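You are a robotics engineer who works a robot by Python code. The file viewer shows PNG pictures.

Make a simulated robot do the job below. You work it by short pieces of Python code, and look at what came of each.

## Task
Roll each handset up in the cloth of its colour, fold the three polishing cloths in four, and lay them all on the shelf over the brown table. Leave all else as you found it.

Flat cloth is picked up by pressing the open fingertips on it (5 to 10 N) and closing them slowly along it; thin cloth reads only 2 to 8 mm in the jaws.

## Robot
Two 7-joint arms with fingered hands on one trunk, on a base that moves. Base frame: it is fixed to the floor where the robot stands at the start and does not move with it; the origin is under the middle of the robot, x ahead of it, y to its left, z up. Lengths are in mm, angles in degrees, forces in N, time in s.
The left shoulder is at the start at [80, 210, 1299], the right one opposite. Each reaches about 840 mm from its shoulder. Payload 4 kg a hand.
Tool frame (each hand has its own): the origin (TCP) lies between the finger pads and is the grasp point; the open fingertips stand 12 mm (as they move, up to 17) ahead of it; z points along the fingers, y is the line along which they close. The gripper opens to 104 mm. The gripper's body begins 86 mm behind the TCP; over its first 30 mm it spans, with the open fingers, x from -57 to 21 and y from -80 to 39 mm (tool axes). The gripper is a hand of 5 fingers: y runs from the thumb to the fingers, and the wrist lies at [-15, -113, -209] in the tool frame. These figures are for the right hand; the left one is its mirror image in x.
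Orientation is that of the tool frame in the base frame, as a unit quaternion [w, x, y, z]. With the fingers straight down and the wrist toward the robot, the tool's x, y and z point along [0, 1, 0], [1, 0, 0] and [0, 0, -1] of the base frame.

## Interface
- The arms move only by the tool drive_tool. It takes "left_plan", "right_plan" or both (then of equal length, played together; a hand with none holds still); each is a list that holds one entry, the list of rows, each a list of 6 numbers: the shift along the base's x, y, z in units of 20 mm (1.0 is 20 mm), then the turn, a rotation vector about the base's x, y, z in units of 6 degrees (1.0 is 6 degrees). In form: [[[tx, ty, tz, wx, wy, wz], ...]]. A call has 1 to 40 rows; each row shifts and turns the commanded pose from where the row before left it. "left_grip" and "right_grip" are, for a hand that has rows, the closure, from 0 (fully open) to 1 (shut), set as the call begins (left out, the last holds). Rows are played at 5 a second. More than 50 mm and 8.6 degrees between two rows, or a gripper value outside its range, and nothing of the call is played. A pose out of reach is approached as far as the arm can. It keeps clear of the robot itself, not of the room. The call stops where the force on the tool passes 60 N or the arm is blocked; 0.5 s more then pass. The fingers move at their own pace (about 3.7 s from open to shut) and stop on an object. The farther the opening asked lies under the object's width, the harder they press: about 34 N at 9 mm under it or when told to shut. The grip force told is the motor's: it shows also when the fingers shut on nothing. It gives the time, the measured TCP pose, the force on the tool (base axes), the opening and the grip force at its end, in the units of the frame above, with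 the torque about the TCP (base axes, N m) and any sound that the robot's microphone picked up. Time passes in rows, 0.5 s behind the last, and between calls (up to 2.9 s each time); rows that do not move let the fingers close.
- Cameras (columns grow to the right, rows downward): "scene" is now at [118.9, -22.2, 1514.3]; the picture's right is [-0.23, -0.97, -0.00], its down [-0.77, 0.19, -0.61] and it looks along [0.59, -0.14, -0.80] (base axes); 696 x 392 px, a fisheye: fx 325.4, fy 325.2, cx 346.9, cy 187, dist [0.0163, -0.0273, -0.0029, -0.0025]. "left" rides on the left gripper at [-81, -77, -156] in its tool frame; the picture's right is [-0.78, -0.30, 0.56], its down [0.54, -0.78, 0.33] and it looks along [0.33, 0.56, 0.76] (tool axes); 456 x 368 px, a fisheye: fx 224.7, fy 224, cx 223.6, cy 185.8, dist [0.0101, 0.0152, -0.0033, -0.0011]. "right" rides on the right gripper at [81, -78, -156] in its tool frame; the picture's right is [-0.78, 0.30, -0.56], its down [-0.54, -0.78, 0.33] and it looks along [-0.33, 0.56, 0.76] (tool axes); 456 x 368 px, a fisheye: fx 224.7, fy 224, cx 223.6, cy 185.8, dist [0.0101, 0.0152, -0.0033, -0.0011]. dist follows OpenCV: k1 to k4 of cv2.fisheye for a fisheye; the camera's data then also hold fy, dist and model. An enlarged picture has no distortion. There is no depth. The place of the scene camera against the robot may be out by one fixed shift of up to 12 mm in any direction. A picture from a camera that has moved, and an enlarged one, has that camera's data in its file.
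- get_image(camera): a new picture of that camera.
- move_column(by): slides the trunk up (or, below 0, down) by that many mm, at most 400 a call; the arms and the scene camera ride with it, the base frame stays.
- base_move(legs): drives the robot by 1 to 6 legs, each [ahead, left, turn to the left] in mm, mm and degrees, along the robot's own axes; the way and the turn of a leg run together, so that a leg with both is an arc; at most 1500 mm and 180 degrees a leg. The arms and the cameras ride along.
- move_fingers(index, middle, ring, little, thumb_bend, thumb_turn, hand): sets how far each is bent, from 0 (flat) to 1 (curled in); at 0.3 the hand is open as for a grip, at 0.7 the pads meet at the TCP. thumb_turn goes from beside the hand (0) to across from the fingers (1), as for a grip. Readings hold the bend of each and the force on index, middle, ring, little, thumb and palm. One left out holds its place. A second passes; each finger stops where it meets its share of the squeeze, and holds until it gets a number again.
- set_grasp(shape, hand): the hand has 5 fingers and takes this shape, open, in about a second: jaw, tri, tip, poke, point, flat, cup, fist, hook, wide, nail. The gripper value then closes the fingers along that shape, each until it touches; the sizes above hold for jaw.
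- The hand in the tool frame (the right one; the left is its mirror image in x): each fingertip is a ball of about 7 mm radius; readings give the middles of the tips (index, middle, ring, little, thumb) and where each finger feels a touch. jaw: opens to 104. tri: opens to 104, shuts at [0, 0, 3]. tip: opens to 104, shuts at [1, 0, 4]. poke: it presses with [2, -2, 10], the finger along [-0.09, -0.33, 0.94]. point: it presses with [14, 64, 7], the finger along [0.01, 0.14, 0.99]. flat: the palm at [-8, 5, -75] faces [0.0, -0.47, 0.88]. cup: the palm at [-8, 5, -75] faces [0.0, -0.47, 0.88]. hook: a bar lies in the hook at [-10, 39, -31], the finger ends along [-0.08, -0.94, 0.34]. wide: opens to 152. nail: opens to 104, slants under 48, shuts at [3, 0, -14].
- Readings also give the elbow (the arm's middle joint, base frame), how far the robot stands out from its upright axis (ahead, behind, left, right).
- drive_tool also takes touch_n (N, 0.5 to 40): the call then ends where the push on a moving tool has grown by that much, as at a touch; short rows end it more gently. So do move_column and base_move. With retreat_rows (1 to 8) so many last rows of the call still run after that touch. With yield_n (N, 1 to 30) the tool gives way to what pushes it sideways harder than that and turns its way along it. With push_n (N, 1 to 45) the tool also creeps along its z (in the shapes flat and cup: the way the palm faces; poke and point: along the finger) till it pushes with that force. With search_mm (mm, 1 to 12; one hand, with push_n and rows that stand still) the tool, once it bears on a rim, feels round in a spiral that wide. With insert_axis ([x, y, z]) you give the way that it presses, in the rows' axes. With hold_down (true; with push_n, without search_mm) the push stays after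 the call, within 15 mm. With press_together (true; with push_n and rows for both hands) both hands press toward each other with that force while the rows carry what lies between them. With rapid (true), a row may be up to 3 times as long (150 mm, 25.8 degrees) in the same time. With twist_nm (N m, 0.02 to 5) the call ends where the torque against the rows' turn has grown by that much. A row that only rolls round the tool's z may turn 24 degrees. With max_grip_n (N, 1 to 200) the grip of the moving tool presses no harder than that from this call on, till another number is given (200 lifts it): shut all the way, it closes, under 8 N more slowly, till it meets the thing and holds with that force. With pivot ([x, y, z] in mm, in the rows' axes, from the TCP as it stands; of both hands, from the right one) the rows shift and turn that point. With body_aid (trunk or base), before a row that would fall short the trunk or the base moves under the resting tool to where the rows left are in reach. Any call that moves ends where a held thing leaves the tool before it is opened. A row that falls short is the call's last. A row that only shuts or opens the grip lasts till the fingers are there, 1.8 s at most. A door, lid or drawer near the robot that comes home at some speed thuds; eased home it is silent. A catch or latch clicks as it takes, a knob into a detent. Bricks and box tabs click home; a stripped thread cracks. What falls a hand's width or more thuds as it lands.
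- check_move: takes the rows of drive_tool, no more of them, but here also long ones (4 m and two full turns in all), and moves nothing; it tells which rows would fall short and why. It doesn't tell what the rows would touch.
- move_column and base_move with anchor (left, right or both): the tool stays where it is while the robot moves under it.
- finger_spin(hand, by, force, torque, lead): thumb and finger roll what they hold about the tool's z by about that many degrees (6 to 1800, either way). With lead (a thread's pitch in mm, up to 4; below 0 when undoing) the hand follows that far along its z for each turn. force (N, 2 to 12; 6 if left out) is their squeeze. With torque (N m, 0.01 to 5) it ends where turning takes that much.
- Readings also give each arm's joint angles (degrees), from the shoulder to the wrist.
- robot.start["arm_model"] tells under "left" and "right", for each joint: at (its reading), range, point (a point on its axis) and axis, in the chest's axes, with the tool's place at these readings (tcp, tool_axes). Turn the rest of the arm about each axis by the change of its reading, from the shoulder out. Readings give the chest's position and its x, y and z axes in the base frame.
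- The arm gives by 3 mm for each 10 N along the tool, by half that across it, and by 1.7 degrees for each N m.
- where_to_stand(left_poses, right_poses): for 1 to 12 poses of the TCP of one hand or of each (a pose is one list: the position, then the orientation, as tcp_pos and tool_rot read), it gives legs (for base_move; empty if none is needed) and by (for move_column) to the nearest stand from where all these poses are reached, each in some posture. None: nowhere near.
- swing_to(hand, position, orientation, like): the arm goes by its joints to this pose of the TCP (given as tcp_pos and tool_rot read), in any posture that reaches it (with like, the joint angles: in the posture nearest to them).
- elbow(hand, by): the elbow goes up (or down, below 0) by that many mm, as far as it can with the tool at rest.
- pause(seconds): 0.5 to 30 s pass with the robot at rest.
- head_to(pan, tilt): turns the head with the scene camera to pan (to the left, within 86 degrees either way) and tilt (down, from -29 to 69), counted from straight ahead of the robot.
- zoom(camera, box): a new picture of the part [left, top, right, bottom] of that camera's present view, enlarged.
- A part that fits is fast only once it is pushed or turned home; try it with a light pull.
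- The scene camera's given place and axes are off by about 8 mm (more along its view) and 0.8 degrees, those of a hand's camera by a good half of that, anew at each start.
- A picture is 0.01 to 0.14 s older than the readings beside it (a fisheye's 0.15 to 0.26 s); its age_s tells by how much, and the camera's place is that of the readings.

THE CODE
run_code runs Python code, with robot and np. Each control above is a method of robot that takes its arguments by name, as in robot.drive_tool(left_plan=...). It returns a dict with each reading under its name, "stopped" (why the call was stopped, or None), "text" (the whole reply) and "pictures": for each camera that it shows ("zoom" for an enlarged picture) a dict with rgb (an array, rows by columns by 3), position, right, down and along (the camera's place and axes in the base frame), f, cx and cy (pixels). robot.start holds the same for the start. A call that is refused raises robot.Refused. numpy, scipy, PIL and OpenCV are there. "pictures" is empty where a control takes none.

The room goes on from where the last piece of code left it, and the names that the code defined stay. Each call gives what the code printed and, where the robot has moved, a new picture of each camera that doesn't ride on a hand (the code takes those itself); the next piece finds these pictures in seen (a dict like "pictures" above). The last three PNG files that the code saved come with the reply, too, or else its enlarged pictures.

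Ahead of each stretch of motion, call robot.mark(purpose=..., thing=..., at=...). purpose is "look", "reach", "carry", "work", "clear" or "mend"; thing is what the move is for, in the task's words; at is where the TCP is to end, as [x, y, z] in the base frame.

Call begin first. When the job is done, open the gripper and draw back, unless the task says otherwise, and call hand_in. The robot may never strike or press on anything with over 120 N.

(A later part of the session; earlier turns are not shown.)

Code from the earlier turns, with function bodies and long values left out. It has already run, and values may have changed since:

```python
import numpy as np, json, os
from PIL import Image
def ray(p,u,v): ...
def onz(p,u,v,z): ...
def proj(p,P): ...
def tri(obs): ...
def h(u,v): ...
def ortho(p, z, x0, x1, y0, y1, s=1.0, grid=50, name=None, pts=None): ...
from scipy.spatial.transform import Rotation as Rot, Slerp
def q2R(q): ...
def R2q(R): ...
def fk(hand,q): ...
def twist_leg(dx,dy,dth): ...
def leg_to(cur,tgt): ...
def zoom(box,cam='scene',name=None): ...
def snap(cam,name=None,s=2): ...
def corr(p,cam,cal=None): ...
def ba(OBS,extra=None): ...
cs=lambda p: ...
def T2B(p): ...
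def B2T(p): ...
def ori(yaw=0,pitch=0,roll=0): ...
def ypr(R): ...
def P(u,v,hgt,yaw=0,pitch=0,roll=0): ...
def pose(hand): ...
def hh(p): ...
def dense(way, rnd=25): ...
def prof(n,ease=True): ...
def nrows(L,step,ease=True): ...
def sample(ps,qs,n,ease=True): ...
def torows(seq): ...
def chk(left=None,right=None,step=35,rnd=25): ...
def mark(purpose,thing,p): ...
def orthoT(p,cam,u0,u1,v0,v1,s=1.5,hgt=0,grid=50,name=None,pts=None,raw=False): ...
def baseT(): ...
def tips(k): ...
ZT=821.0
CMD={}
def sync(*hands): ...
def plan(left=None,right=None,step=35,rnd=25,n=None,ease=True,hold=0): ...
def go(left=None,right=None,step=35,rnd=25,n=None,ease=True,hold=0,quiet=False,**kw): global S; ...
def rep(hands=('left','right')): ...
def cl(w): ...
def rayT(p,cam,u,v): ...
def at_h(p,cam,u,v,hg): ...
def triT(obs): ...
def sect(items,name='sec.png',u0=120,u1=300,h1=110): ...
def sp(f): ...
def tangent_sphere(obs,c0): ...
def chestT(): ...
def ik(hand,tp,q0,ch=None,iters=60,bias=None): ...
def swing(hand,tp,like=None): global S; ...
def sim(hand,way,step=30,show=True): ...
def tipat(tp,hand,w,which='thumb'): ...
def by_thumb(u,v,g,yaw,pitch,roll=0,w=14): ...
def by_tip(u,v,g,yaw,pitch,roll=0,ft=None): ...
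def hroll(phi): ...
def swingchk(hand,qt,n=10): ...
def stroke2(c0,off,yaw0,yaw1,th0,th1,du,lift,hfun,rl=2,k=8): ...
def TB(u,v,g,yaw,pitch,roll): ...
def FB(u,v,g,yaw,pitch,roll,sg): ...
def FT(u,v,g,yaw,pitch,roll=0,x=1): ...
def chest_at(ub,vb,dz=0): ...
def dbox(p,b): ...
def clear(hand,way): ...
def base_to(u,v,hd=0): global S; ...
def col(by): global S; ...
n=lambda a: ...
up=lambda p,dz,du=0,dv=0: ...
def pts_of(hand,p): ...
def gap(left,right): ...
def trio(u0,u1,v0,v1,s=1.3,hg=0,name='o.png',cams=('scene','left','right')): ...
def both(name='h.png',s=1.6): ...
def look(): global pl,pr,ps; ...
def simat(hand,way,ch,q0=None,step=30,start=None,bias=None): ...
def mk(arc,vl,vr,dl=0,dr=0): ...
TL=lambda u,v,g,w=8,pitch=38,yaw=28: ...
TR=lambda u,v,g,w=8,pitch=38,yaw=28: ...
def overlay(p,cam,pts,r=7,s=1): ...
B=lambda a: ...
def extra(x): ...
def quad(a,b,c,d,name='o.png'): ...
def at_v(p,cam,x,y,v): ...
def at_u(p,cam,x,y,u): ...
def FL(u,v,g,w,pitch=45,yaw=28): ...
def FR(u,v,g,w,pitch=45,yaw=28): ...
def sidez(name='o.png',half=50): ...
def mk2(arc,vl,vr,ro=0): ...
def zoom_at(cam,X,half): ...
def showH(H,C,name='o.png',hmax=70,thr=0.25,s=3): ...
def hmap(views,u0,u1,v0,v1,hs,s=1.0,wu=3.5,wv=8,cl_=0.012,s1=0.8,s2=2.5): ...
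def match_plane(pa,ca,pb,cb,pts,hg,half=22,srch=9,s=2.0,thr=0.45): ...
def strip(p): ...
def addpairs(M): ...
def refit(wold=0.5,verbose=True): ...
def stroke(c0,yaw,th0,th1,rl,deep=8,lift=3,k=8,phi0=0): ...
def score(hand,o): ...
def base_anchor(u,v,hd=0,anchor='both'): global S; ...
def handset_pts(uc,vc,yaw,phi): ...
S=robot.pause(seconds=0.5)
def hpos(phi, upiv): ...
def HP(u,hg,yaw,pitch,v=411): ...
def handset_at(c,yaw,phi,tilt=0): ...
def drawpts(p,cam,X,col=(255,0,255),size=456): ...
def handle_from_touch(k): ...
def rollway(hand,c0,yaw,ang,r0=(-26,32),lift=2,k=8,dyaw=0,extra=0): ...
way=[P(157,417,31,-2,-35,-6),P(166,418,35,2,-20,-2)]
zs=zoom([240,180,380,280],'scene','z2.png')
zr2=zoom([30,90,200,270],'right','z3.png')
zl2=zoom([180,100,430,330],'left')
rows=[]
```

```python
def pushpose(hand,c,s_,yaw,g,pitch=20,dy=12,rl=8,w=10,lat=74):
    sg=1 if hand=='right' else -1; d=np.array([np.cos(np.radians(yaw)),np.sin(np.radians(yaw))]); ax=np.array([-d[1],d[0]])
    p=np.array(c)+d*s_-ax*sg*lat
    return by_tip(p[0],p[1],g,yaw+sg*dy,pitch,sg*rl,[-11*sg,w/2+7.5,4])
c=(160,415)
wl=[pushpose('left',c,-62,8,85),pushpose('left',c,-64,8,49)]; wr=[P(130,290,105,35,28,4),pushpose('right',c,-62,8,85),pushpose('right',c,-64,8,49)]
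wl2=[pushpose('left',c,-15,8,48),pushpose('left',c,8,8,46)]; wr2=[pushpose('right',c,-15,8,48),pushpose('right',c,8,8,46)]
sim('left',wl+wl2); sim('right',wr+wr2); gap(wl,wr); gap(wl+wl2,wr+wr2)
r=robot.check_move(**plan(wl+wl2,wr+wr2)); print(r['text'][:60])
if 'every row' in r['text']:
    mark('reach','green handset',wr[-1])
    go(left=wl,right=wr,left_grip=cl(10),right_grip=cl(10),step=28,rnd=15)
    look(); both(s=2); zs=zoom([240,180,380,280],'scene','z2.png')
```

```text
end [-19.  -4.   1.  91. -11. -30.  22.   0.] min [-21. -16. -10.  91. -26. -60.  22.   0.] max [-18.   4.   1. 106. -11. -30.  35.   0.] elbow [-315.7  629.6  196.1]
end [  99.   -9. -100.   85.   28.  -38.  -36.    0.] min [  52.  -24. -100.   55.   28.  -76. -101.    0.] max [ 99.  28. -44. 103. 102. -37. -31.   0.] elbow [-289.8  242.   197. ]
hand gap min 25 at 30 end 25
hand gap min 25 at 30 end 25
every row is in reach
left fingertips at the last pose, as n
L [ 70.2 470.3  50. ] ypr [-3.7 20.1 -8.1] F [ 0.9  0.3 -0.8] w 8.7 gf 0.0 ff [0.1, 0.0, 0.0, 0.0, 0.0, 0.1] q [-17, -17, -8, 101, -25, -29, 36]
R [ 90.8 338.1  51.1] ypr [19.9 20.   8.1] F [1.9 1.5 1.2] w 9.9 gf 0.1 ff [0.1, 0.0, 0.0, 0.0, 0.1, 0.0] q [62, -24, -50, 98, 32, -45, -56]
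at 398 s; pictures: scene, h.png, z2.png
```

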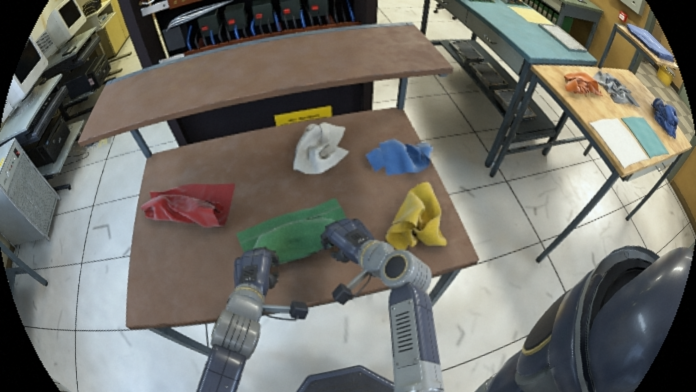

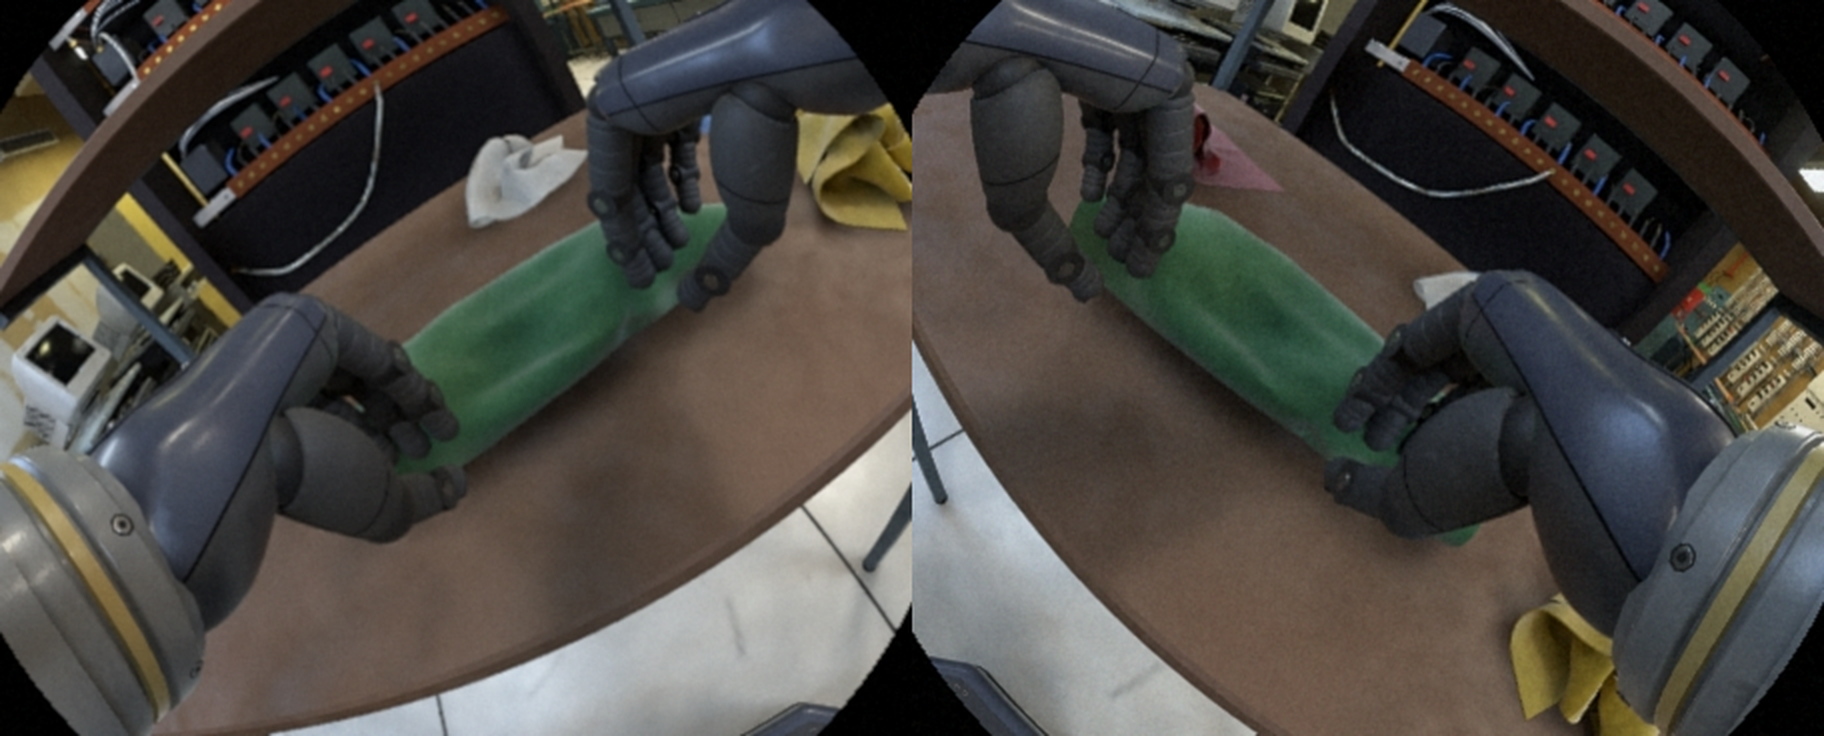

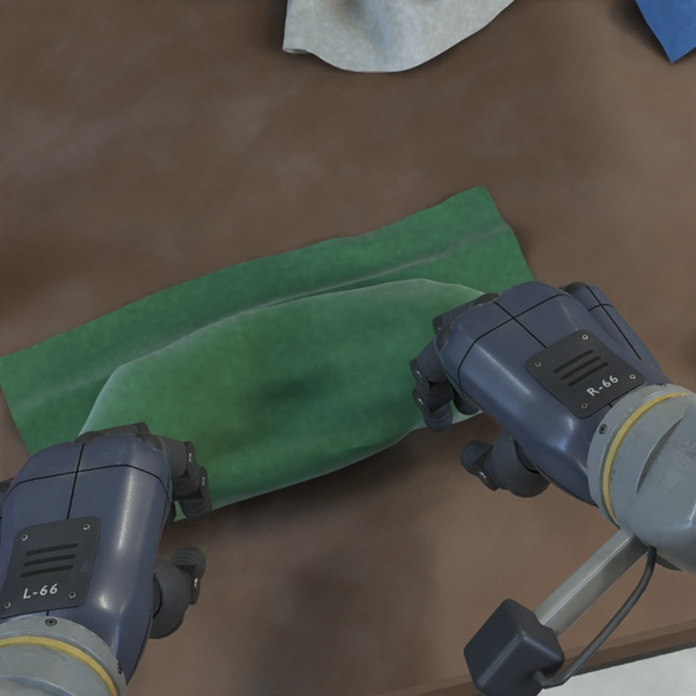

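```python
mark('work','green handset',wr2[-1])
go(left=wl2,right=wr2,n=12)
print(tips('left'),tips('right'))
look(); both(s=2); zs=zoom([240,170,380,270],'scene','z2.png')
```

```text
L [141.4 480.4  47.4] ypr [-3.7 20.1 -8.1] F [-0.7 -0.6  0.8] w 9.5 gf 0.2 ff [0.0, 0.0, 0.0, 0.0, 0.0, 0.0] q [-18, -5, 0, 92, -12, -30, 23]
R [162.2 348.   48.4] ypr [19.9 20.1  8.2] F [-0.7 -1.8  3.1] w 9.5 gf 0.1 ff [0.0, 0.0, 0.0, 0.0, 0.0, 0.0] q [96, -11, -95, 86, 28, -39, -39]
[[153.6 473.3  48.7]
 [155.5 489.7  46.4]
 [156.2 506.7  48.2]
 [155.  523.9  57.7]
 [130.2 481.2  39.6]] [[171.5 358.4  49.3]
 [178.  342.9  46.8]
 [184.5 326.3  49. ]
 [188.7 310.5  59.1]
 [151.  343.6  41.5]]
at 401 s; pictures: scene, h.png, z2.png
```

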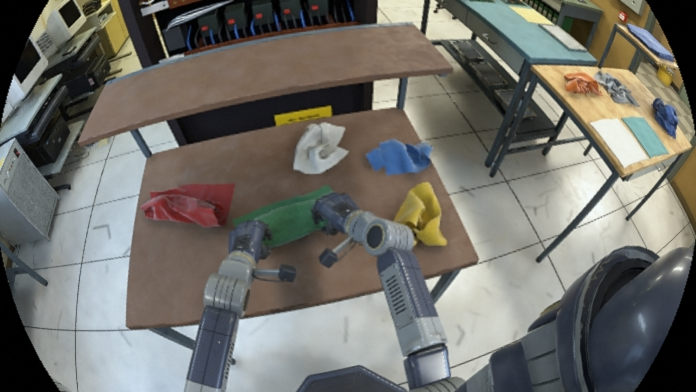

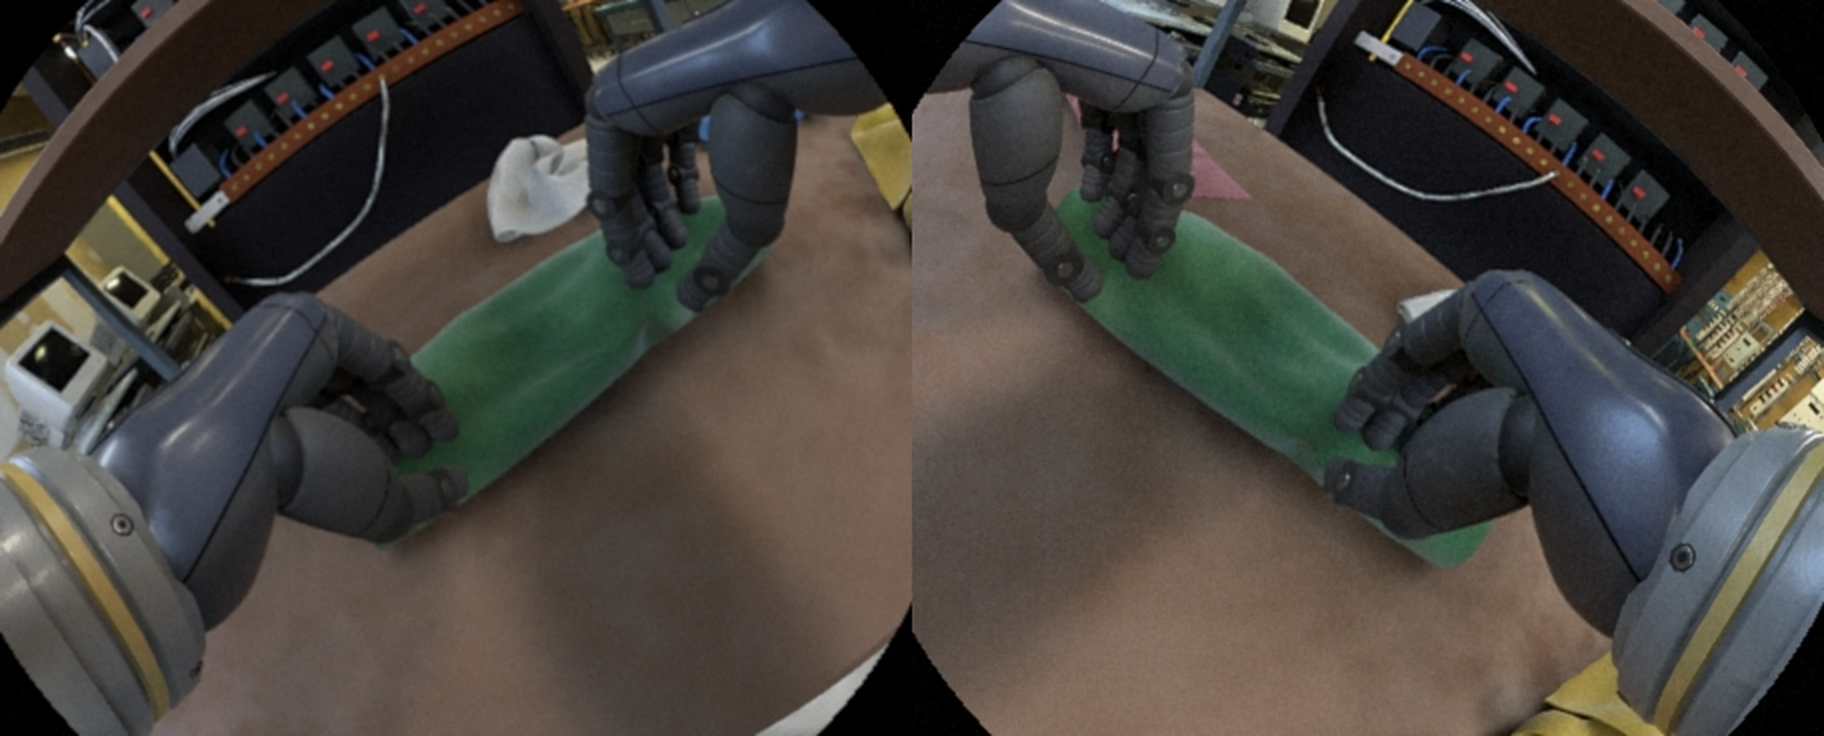

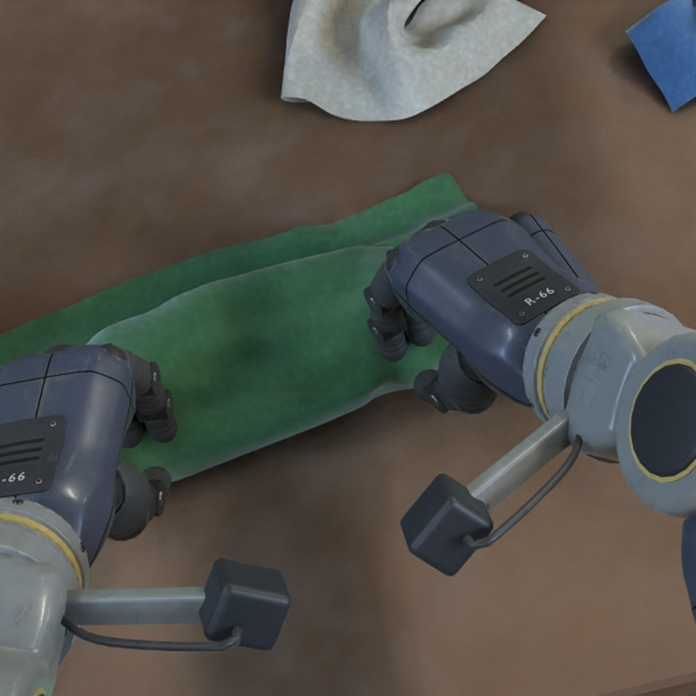

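```python
ps=zoom([215,170,375,280],'scene'); trio(90,380,230,620,s=1.35,hg=1,name='s.png')
```

```text
at 401 s; pictures: s.png
```

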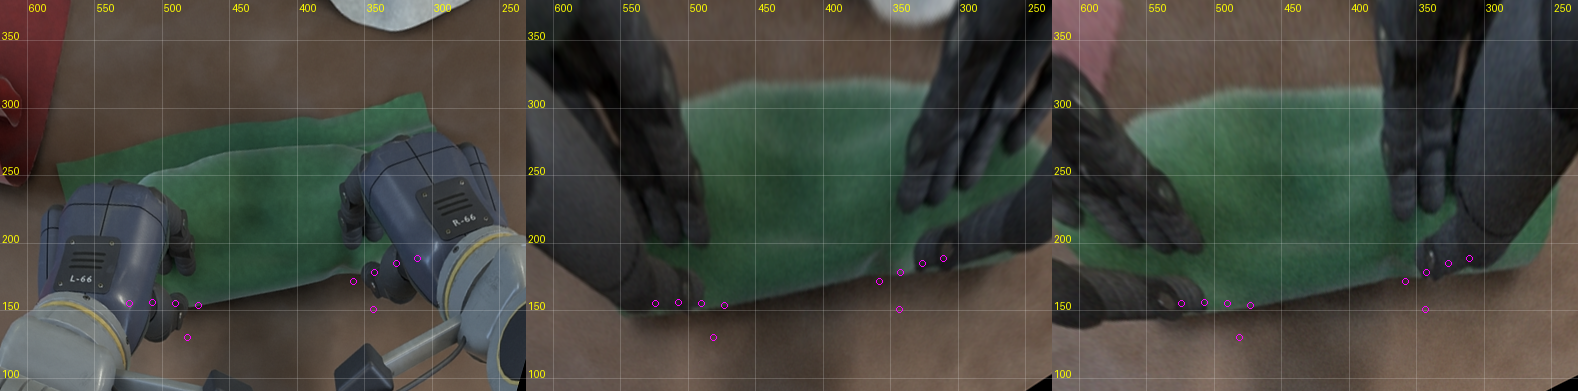

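```python
wl=[P(135,475,80,0,18,-4),P(190,425,100,7,12,0),P(203,418,92,9,10,0)]
wr=[P(150,335,85,25,22,5),P(175,250,100,48,32,2),P(215,215,92,64,42,0)]
sim('left',wl); sim('right',wr); gap(wl,wr); clear('right',wr)
r=robot.check_move(**plan(wl,wr)); print(r['text'][:60])
if 'every row' in r['text']:
    mark('reach','green handset',P(205,418,28))
    go(left=wl,right=wr,left_grip=cl(86),step=25,rnd=20,hold=2)
    look(); both(s=2); zs=zoom([225,165,365,265],'scene','z2.png'); zr2=zoom([30,90,200,270],'right')
    zl2=zoom([150,130,400,360],'left')
    rows=[]
    for p,c in ((zr2,'right'),(zl2,'left')):
        rows.append(np.hstack([np.array(drawpts(p,c,handset_at(np.array([uc,422,hc]),9,ph))) for uc,hc,ph in ((215,18,120),(211,27,100),(218,36,180))]))
    Image.fromarray(np.vstack(rows)).save('o.png')
```

```text
end [-26.  23.  -9.  76. -30. -66.  48.   0.] min [-26.  -4.  -9.  76. -30. -66.  22.   0.] max [-18.  23.  -0.  96. -11. -30.  48.   0.] elbow [-186.3  576.3  210.1]
end [ 107.  -27.  -94.   70.   36. -115. -123.  397.] min [  91.  -27.  -97.   70.   28. -115. -123.    0.] max [107.  -3. -90.  93.  45. -40. -38. 397.] elbow [-257.6  330.5  225.2]
hand gap min 25 at 0 end 133
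right clear (shelf, table): {'wrist': (187, 117), 'cam': (277, 132), 'neck': (185, 120), 'back': (156, 90), 'fing': (170, 68)}
right hand would fall short: row 3, 4, 5 (row 3: joint 1 at
at 401 s; pictures: scene
```

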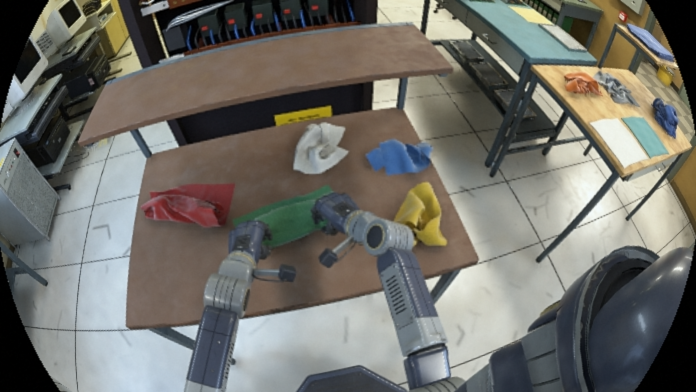

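```python
tp=P(205,215,95,62,42,0)
q,e,el=ik('right',tp,[52,28,-45,56,101,-76,-101]); print(q.round(),e,el)
r=robot.check_move(**plan([P(135,478,85,0,18,-4)],[P(155,340,85,20,20,8)])); print(r['text'][:60])
q1,e,el=ik('right',P(155,340,85,20,20,8),S['right_joint angles'])
c_,A_=chestT()
for f in np.linspace(0,1,7):
    x_,R_,pts_,_=fk('right',q1+(q-q1)*f); print(np.r_[hh(c_+A_@x_),ypr(Rot.from_matrix(A_@R_)),hh(c_+A_@pts_[5])].round())
```

```text
[  44.   35.  -43.   45.  107.  -74. -104.] 6.650729117634722e-08 [-173.1   75.4  240.3]
every row is in reach
left fingertips at the last pose, as n
[155. 340.  85.  20.  20.   8.   4. 238. 239.]
[112. 327.  16.  30.  13.  10.   2. 206. 189.]
[ 86. 300. -23.  38.  10.  12.   6. 162. 155.]
[ 84. 268. -32.  44.  12.  14.  19. 115. 138.]
[106. 241. -15.  50.  19.  13.  42.  70. 137.]
[150. 223.  27.  55.  29.   9.  74.  33. 151.]
[205. 215.  95.  62.  42.  -0. 113.  10. 175.]
at 401 s; pictures: scene
```

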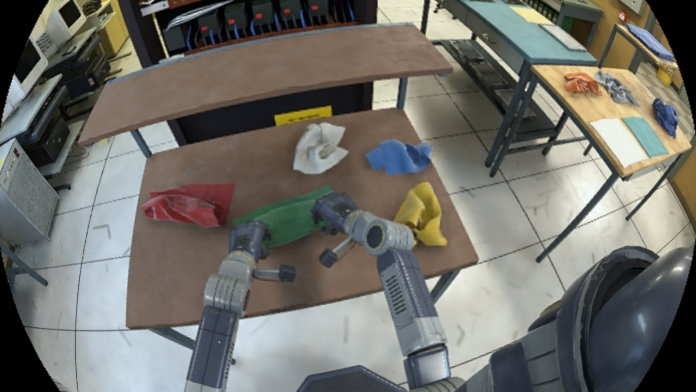

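```python
for wr in ([P(100,338,65,20,20,8),P(100,270,100,40,28,4),P(205,215,95,62,42,0)],[P(80,335,65,22,20,8),P(90,260,100,45,25,8),P(205,215,95,62,42,0)],[P(100,335,70,25,15,12),P(120,260,105,50,15,10),P(205,215,95,62,42,0)]):
    sim('right',wr); r=robot.check_move(**plan(wl,wr)); print(r['text'][:100]); gap(wl,wr)
```

```text
end [  43.   34.  -40.   45.  105.  -75. -104.    0.] min [  43.  -19.  -96.   45.   28.  -75. -104.    0.] max [ 98.  34. -40. 100. 105. -37. -31.   0.] elbow [-172.5   79.7  238.5]
every row is in reach
left fingertips at the last pose, as now bent (base frame): [[907.0, -129.0, 9
hand gap min 21 at 3 end 126
end [  43.   34.  -38.   45.  103.  -75. -103.    0.] min [  43.  -21.  -96.   45.   28.  -76. -103.    0.] max [ 98.  34. -38. 102. 103. -37. -32.   0.] elbow [-172.    82.9  237.2]
every row is in reach
left fingertips at the last pose, as now bent (base frame): [[908.0, -129.0, 9
hand gap min 23 at 2 end 126
end [  48.   37.  -53.   45.  114.  -71. -105.    0.] min [  48.  -12.  -96.   45.   28.  -71. -105.    0.] max [ 98.  37. -53.  97. 114. -40. -35.   0.] elbow [-174.5   58.8  248.4]
every row is in reach
left fingertips at the last pose, as now bent (base frame): [[908.0, -129.0, 9
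hand gap min 25 at 0 end 126
at 401 s; pictures: scene
```

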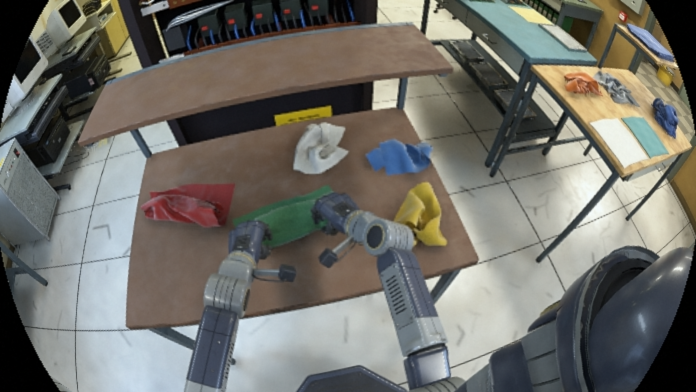

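```python
wr=[P(100,335,70,25,15,12),P(120,260,105,50,15,10),P(195,215,95,62,42,0)]
mark('reach','green handset',P(205,418,28))
go(left=wl,right=wr,left_grip=cl(86),step=28,rnd=20)
look(); both(s=2); zs=zoom([225,165,365,265],'scene','z2.png'); zr2=zoom([50,90,220,270],'right')
zl2=zoom([150,130,400,360],'left')
rows=[]
for p,c in ((zr2,'right'),(zl2,'left')):
    rows.append(np.hstack([np.array(drawpts(p,c,handset_at(np.array([uc,422,hc]),9,ph))) for uc,hc,ph in ((215,18,120),(211,27,100),(218,18,180))]))
Image.fromarray(np.vstack(rows)).save('o.png')
```

```text
L [201.6 417.8  92.1] ypr [ 9.1 10.1  0. ] F [0.4 0.1 0.1] w 88.9 gf 0.0 ff [0.0, 0.0, 0.0, 0.1, 0.0, 0.0] q [-26, 22, -8, 78, -31, -66, 48]
R [194.8 215.5  95.3] ypr [61.9 42.1  0.2] F [-1.  -1.6  0.2] w 9.5 gf 0.0 ff [0.0, 0.0, 0.1, 0.1, 0.0, 0.0] q [49, 33, -48, 50, 108, -73, -102]
at 404 s; pictures: scene, h.png, z2.png, o.png
```

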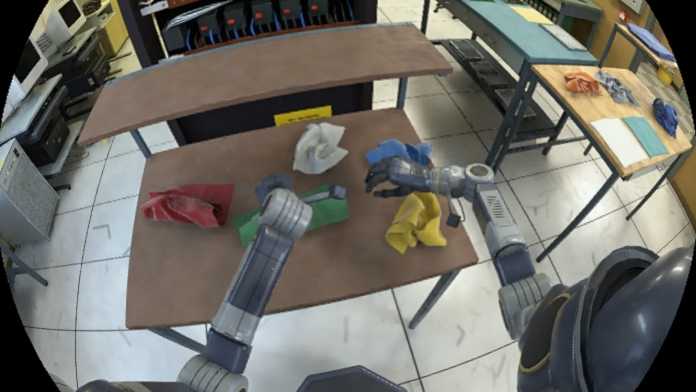

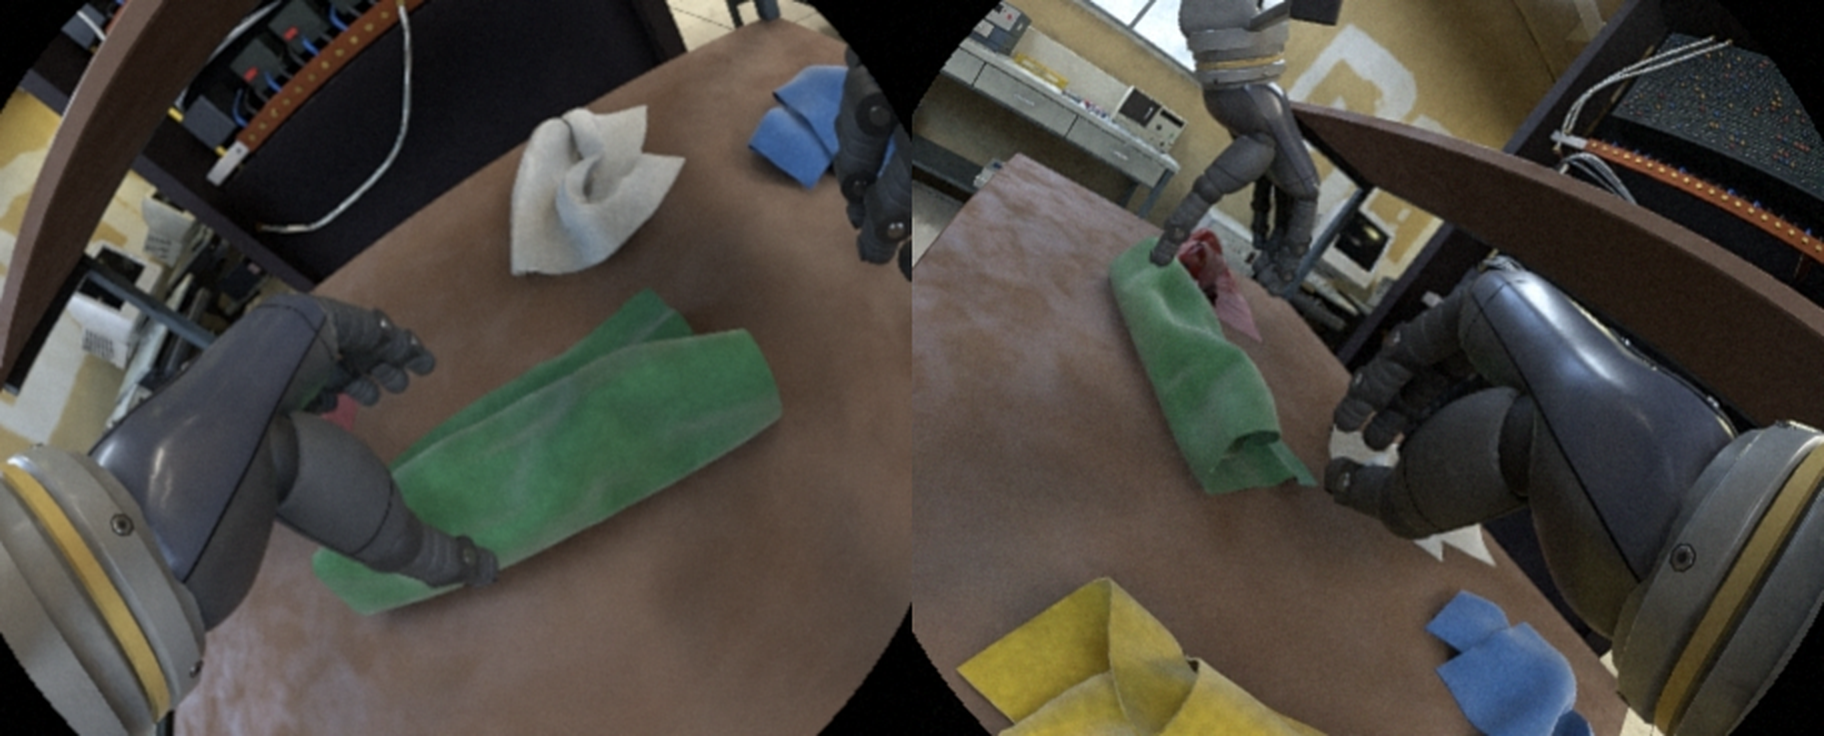

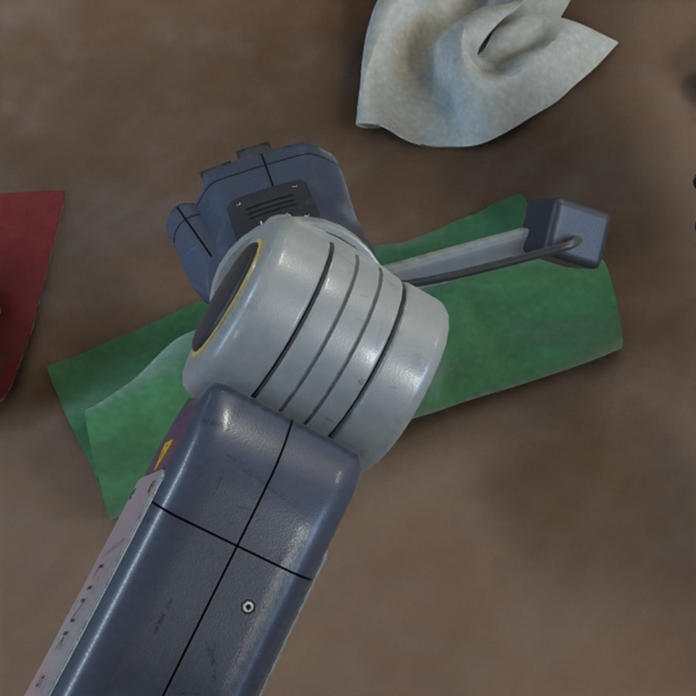

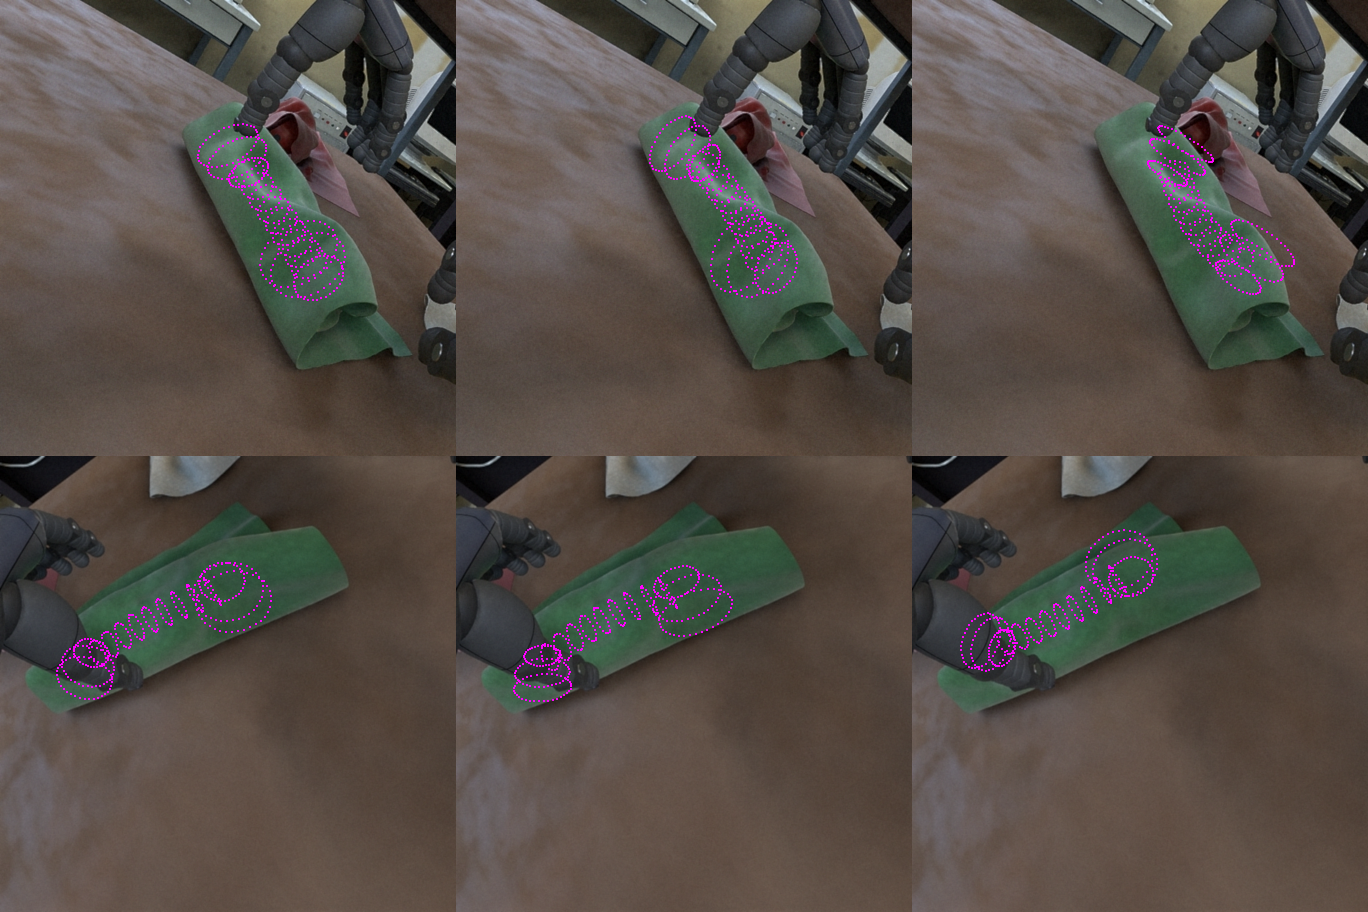

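```python
g=P(222,419,22,9,18,2)
go(left=[P(212,418,60,9,10,1),P(219,419,24,9,10,2)],left_grip=cl(68),n=7,rnd=15)
go(left=[g],left_grip=1,max_grip_n=22,n=6,ease=False,hold=5)
print(tips('left'),handle_from_touch('left'))
look(); both(s=2); zs=zoom([225,165,365,265],'scene','z2.png'); zr2=zoom([50,90,220,270],'right','z3.png')
```

```text
L [217.3 419.9  24. ] ypr [ 9.1 10.1  2.2] F [-0.2 -1.2  0.2] w 69.2 gf 0.1 ff [0.0, 0.0, 0.0, 0.1, 0.0, 0.1] q [-26, 24, -8, 62, -36, -56, 56]
L [221.1 419.4  24.3] ypr [ 9.1 18.   1.8] F [ 0.7 -0.5  4.6] w 21.7 gf 11.9 ff [0.1, 0.0, 0.0, 0.0, 0.8, 0.1] q [-27, 21, -10, 62, -46, -51, 66]
[[230.5 414.6  20.8]
 [227.9 432.3  21.2]
 [224.5 448.7  27.1]
 [250.4 466.9  50.6]
 [187.3 414.1  10. ]] [[193.7 416.2  12.5 205.8  17.3]]
at 409 s; pictures: scene, h.png, z2.png, z3.png
```

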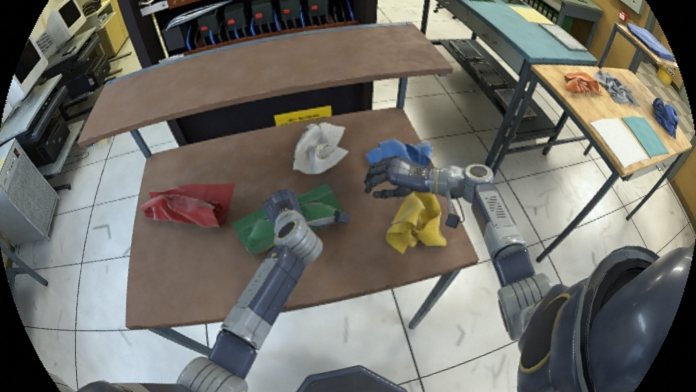

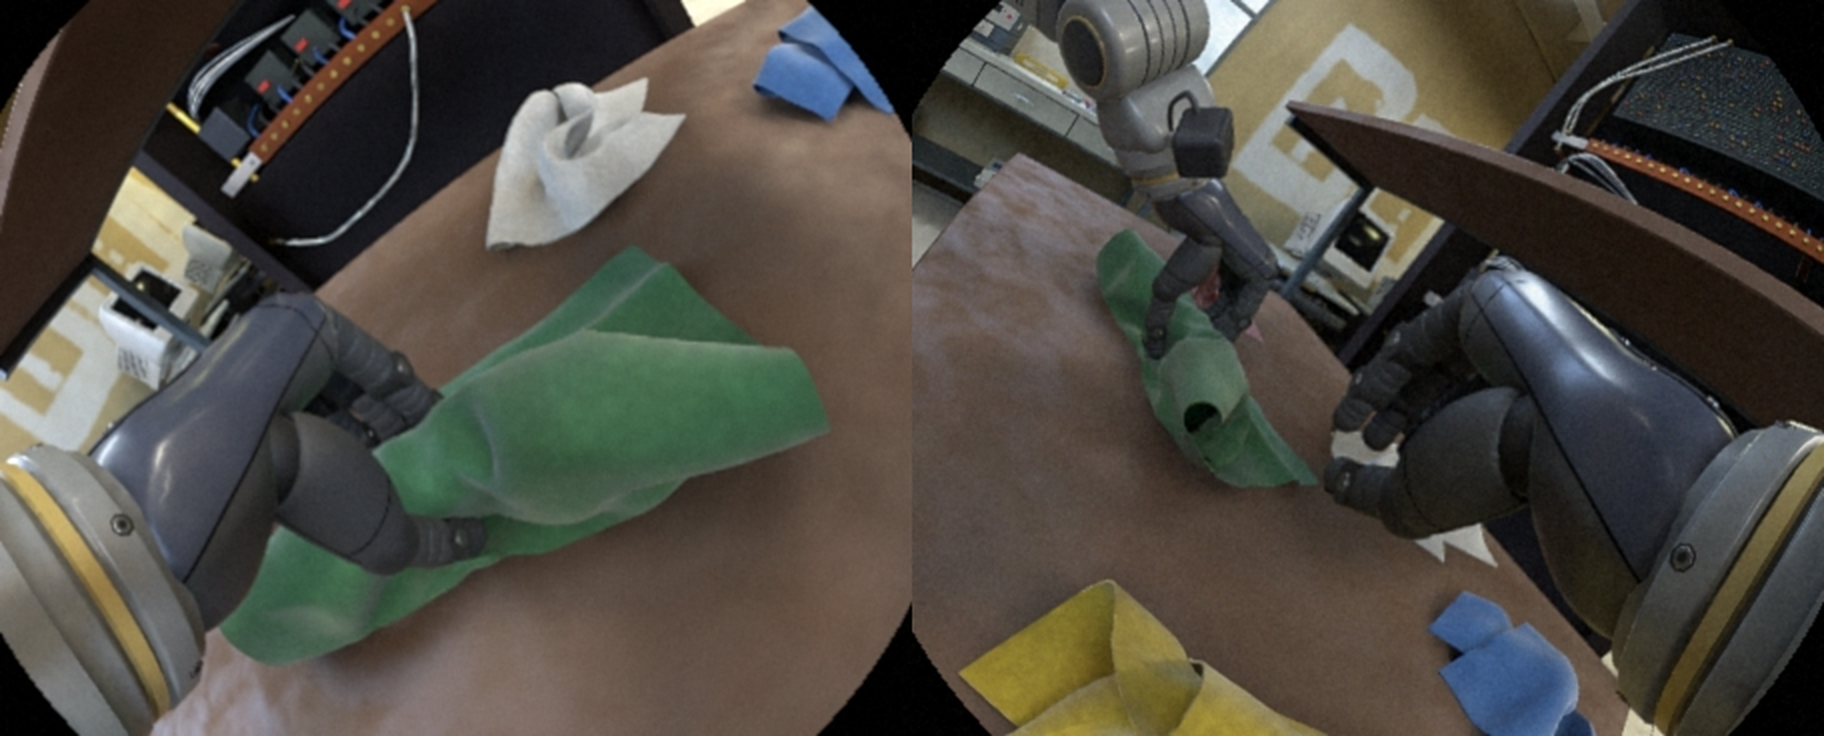

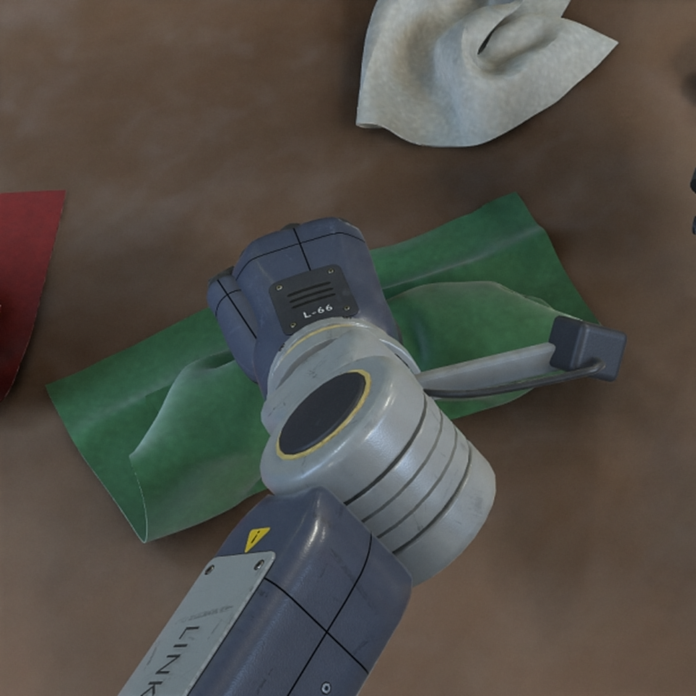

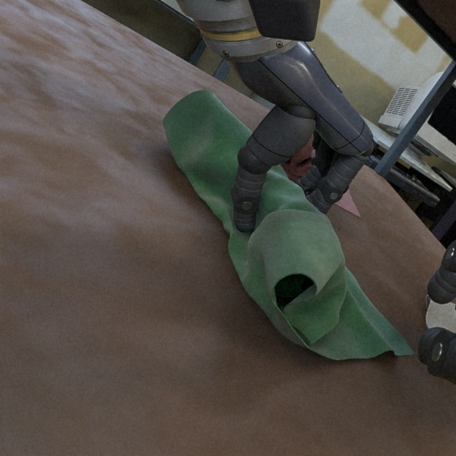

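```python
go(left=[P(221,419,27,9,18,2)],n=1,hold=2); print(tips('left'),handle_from_touch('left'))
mark('work','green handset',P(115,410,28))
go(left=[P(200,417,31,8,19,2),P(118,408,29,4,20,2)],step=16); print(tips('left'),handle_from_touch('left'))
look(); both(s=2); zs=zoom([240,180,380,280],'scene','z2.png'); zr2=zoom([20,90,190,270],'right','z3.png')
```

```text
L [219.4 419.5  26.7] ypr [ 9.1 18.   1.8] F [ 0.3 -0.1  0.1] w 12.9 gf 21.7 ff [0.8, 0.8, 0.0, 0.0, 6.8, 0.1] q [-27, 21, -10, 63, -46, -52, 66]
[[227.5 414.5  23. ]
 [223.7 427.3  23.5]
 [219.6 448.1  27.9]
 [247.5 467.8  52.3]
 [185.3 414.   12.8]] [[222.8 415.4  24.3 210.2  27.5]
 [220.  424.3  23.1 207.1  21.4]
 [189.9 414.9  13.5 202.8  15.5]]
L [116.4 409.2  29.7] ypr [ 4.2 19.9  2.2] F [-0.2 -0.5 -0.9] w 12.2 gf 21.3 ff [1.1, 1.3, 0.1, 0.1, 9.7, 0.0] q [-31, 4, -14, 82, -52, -56, 69]
[[124.2 403.6  26.2]
 [121.4 416.7  26.8]
 [118.2 437.2  31. ]
 [147.5 454.8  56.8]
 [ 82.5 406.1  14.3]] [[121.  405.3  27.6 109.   32.6]
 [118.4 413.6  27.4 105.7  30.1]
 [ 86.9 406.   15.1  99.7  17.5]]
at 413 s; pictures: scene, h.png, z2.png, z3.png
```

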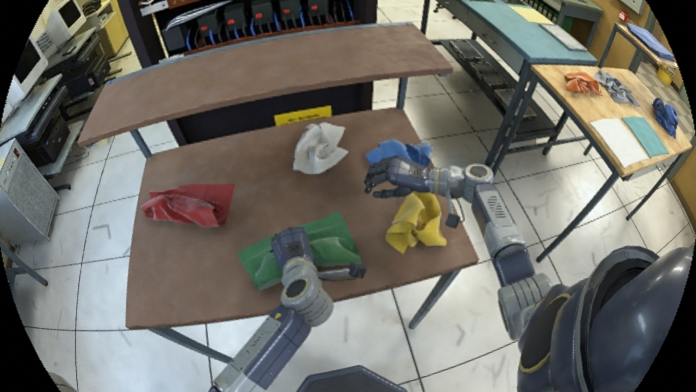

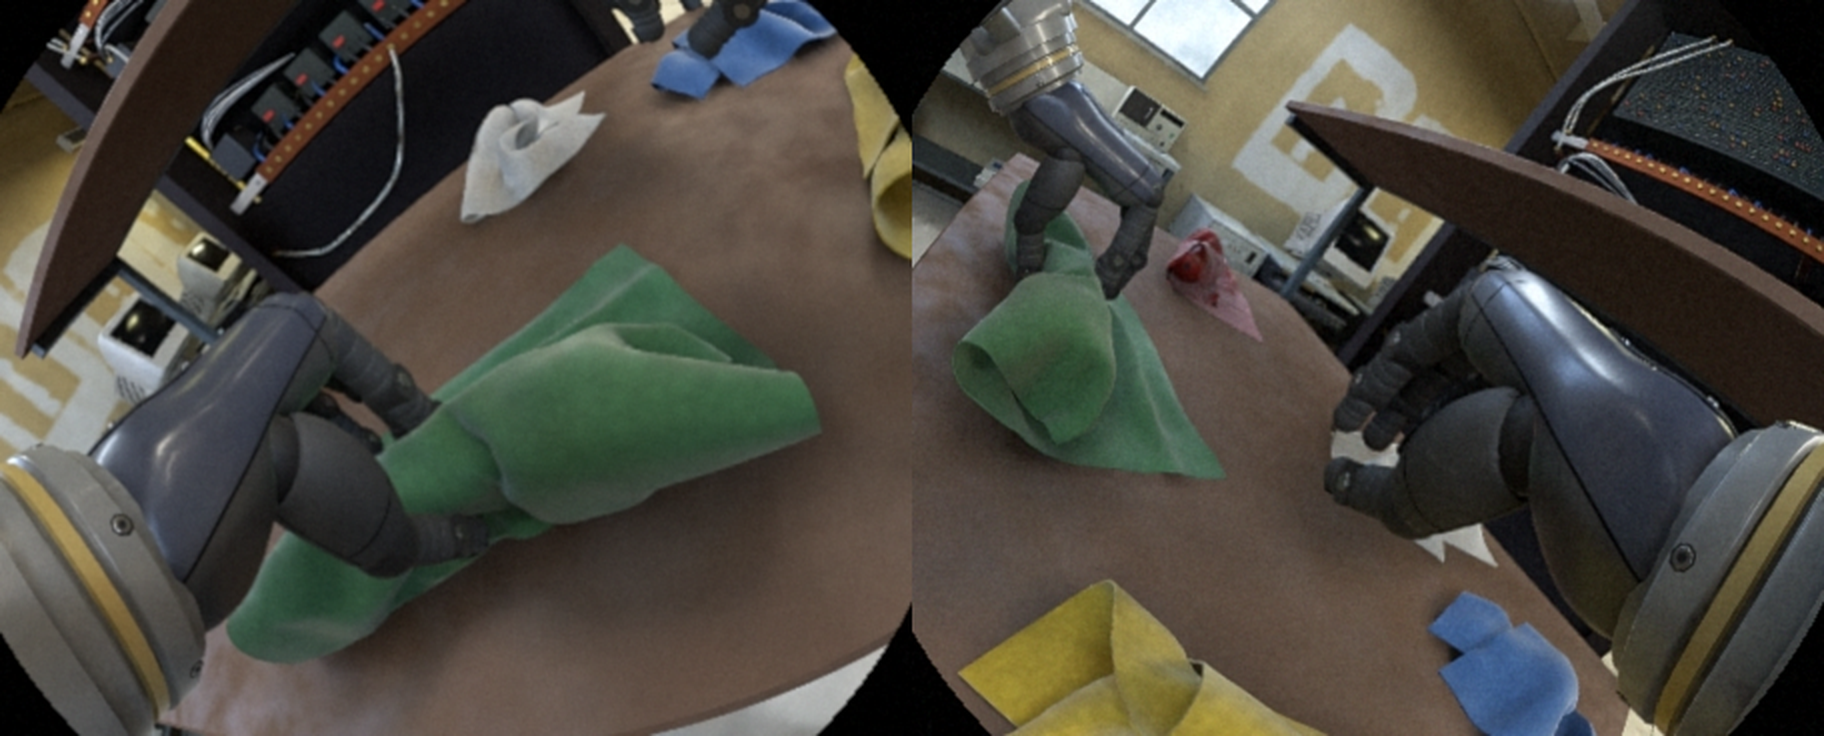

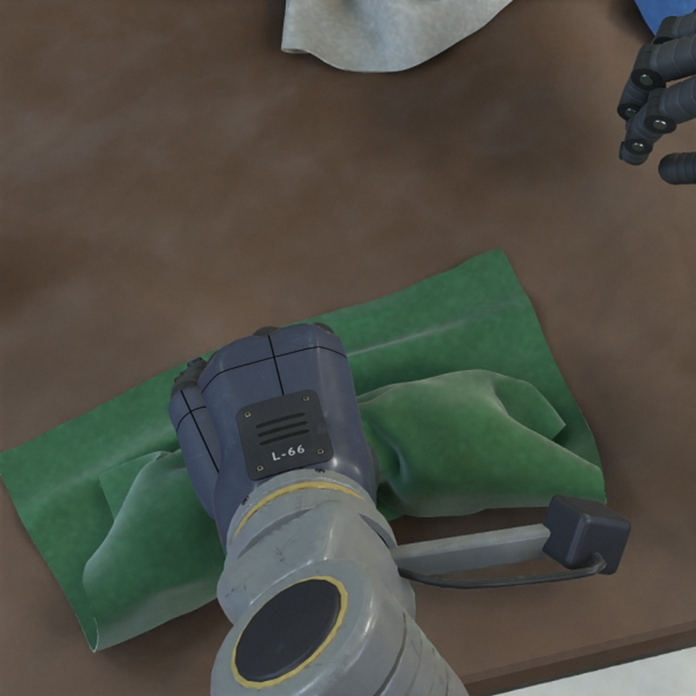

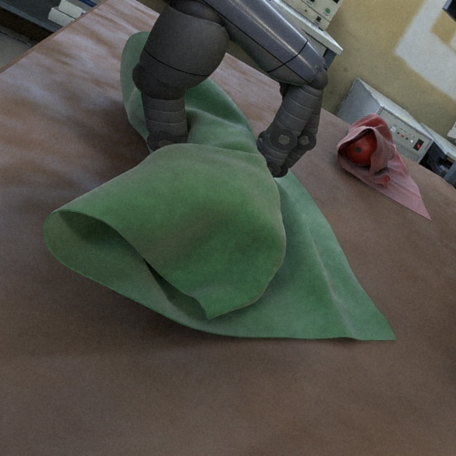

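```python
def turnway(hand,c0,c1,yaw,ang,k=8,ex=1.0):
    p0,R0=CMD[hand]; c0=np.array(c0,float); c1=np.array(c1,float); ax=np.array([-np.sin(np.radians(yaw)),np.cos(np.radians(yaw)),0]); out=[]
    for f in np.linspace(0,1,k+1)[1:]:
        Q=Rot.from_rotvec(ax*np.radians(ang*f)); c=c0+(c1-c0)*np.array([f,f,f**ex])
        out.append((c+np.array([0,0,ZT])+Q.apply(hh(p0)-c0),Q*R0))
    return out
sync('left')
way=turnway('left',(103,410,22),(105,410,45),9,90,ex=1.3)
print([np.r_[hh(w[0]),ypr(w[1])].round().tolist() for w in way]); clear('left',way)
for ub,vb,dz in ((-353,406,0),(-353,406,-90),(-353,406,-130),(-315,370,0),(-315,370,-50),(-300,406,-50)):
    ch=chest_at(ub,vb,dz); q0,e,el=ik('left',CMD['left'],S['left_joint angles'],ch=ch)
    o=simat('left',way,ch,q0=q0,step=15); print(ub,vb,dz,score('left',o),o[0,:7].round(),o[-1,:7].round())
```

```text
[[118.0, 409.0, 29.0, 4.0, 9.0, 1.0], [119.0, 410.0, 28.0, 5.0, -2.0, 0.0], [119.0, 410.0, 28.0, 4.0, -14.0, -0.0], [119.0, 409.0, 27.0, 4.0, -25.0, -1.0], [118.0, 409.0, 28.0, 3.0, -36.0, -3.0], [117.0, 409.0, 29.0, 2.0, -47.0, -4.0], [115.0, 409.0, 30.0, 0.0, -58.0, -7.0], [113.0, 408.0, 32.0, -4.0, -70.0, -12.0]]
left clear (shelf, table): {'wrist': (59, 143), 'cam': (141, 123), 'neck': (148, 108), 'back': (228, 19), 'fing': (276, -12)}
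-353 406 0 (0, 13, 173) [-32.   4. -15.  81. -52. -57.  69.] [-16.  77.   4.   2.  11. -82.  17.]
-353 406 -90 (6, 7, 0) [-32.   6. -15.  96. -45. -68.  55.] [ -17.   67.    7.    9.    9. -104.   22.]
-353 406 -130 (0, 6, 2) [-32.   9. -15. 102. -42. -74.  49.] [ -18.   65.    8.   20.    9. -114.   24.]
-315 370 0 (13, 7, 0) [-30.  -6. -14.  91. -54. -54.  69.] [-15.  54.   4.  15.  11. -99.  18.]
-315 370 -50 (4, 5, 0) [-31.  -6. -14. 100. -50. -61.  60.] [ -16.   50.    5.   31.   11. -111.   20.]
-300 406 -50 (4, 5, 0) [-35.  -2. -18.  97. -52. -67.  66.] [ -20.   49.    4.   33.   14. -110.   25.]
at 413 s; pictures: none, as the robot has not moved
```

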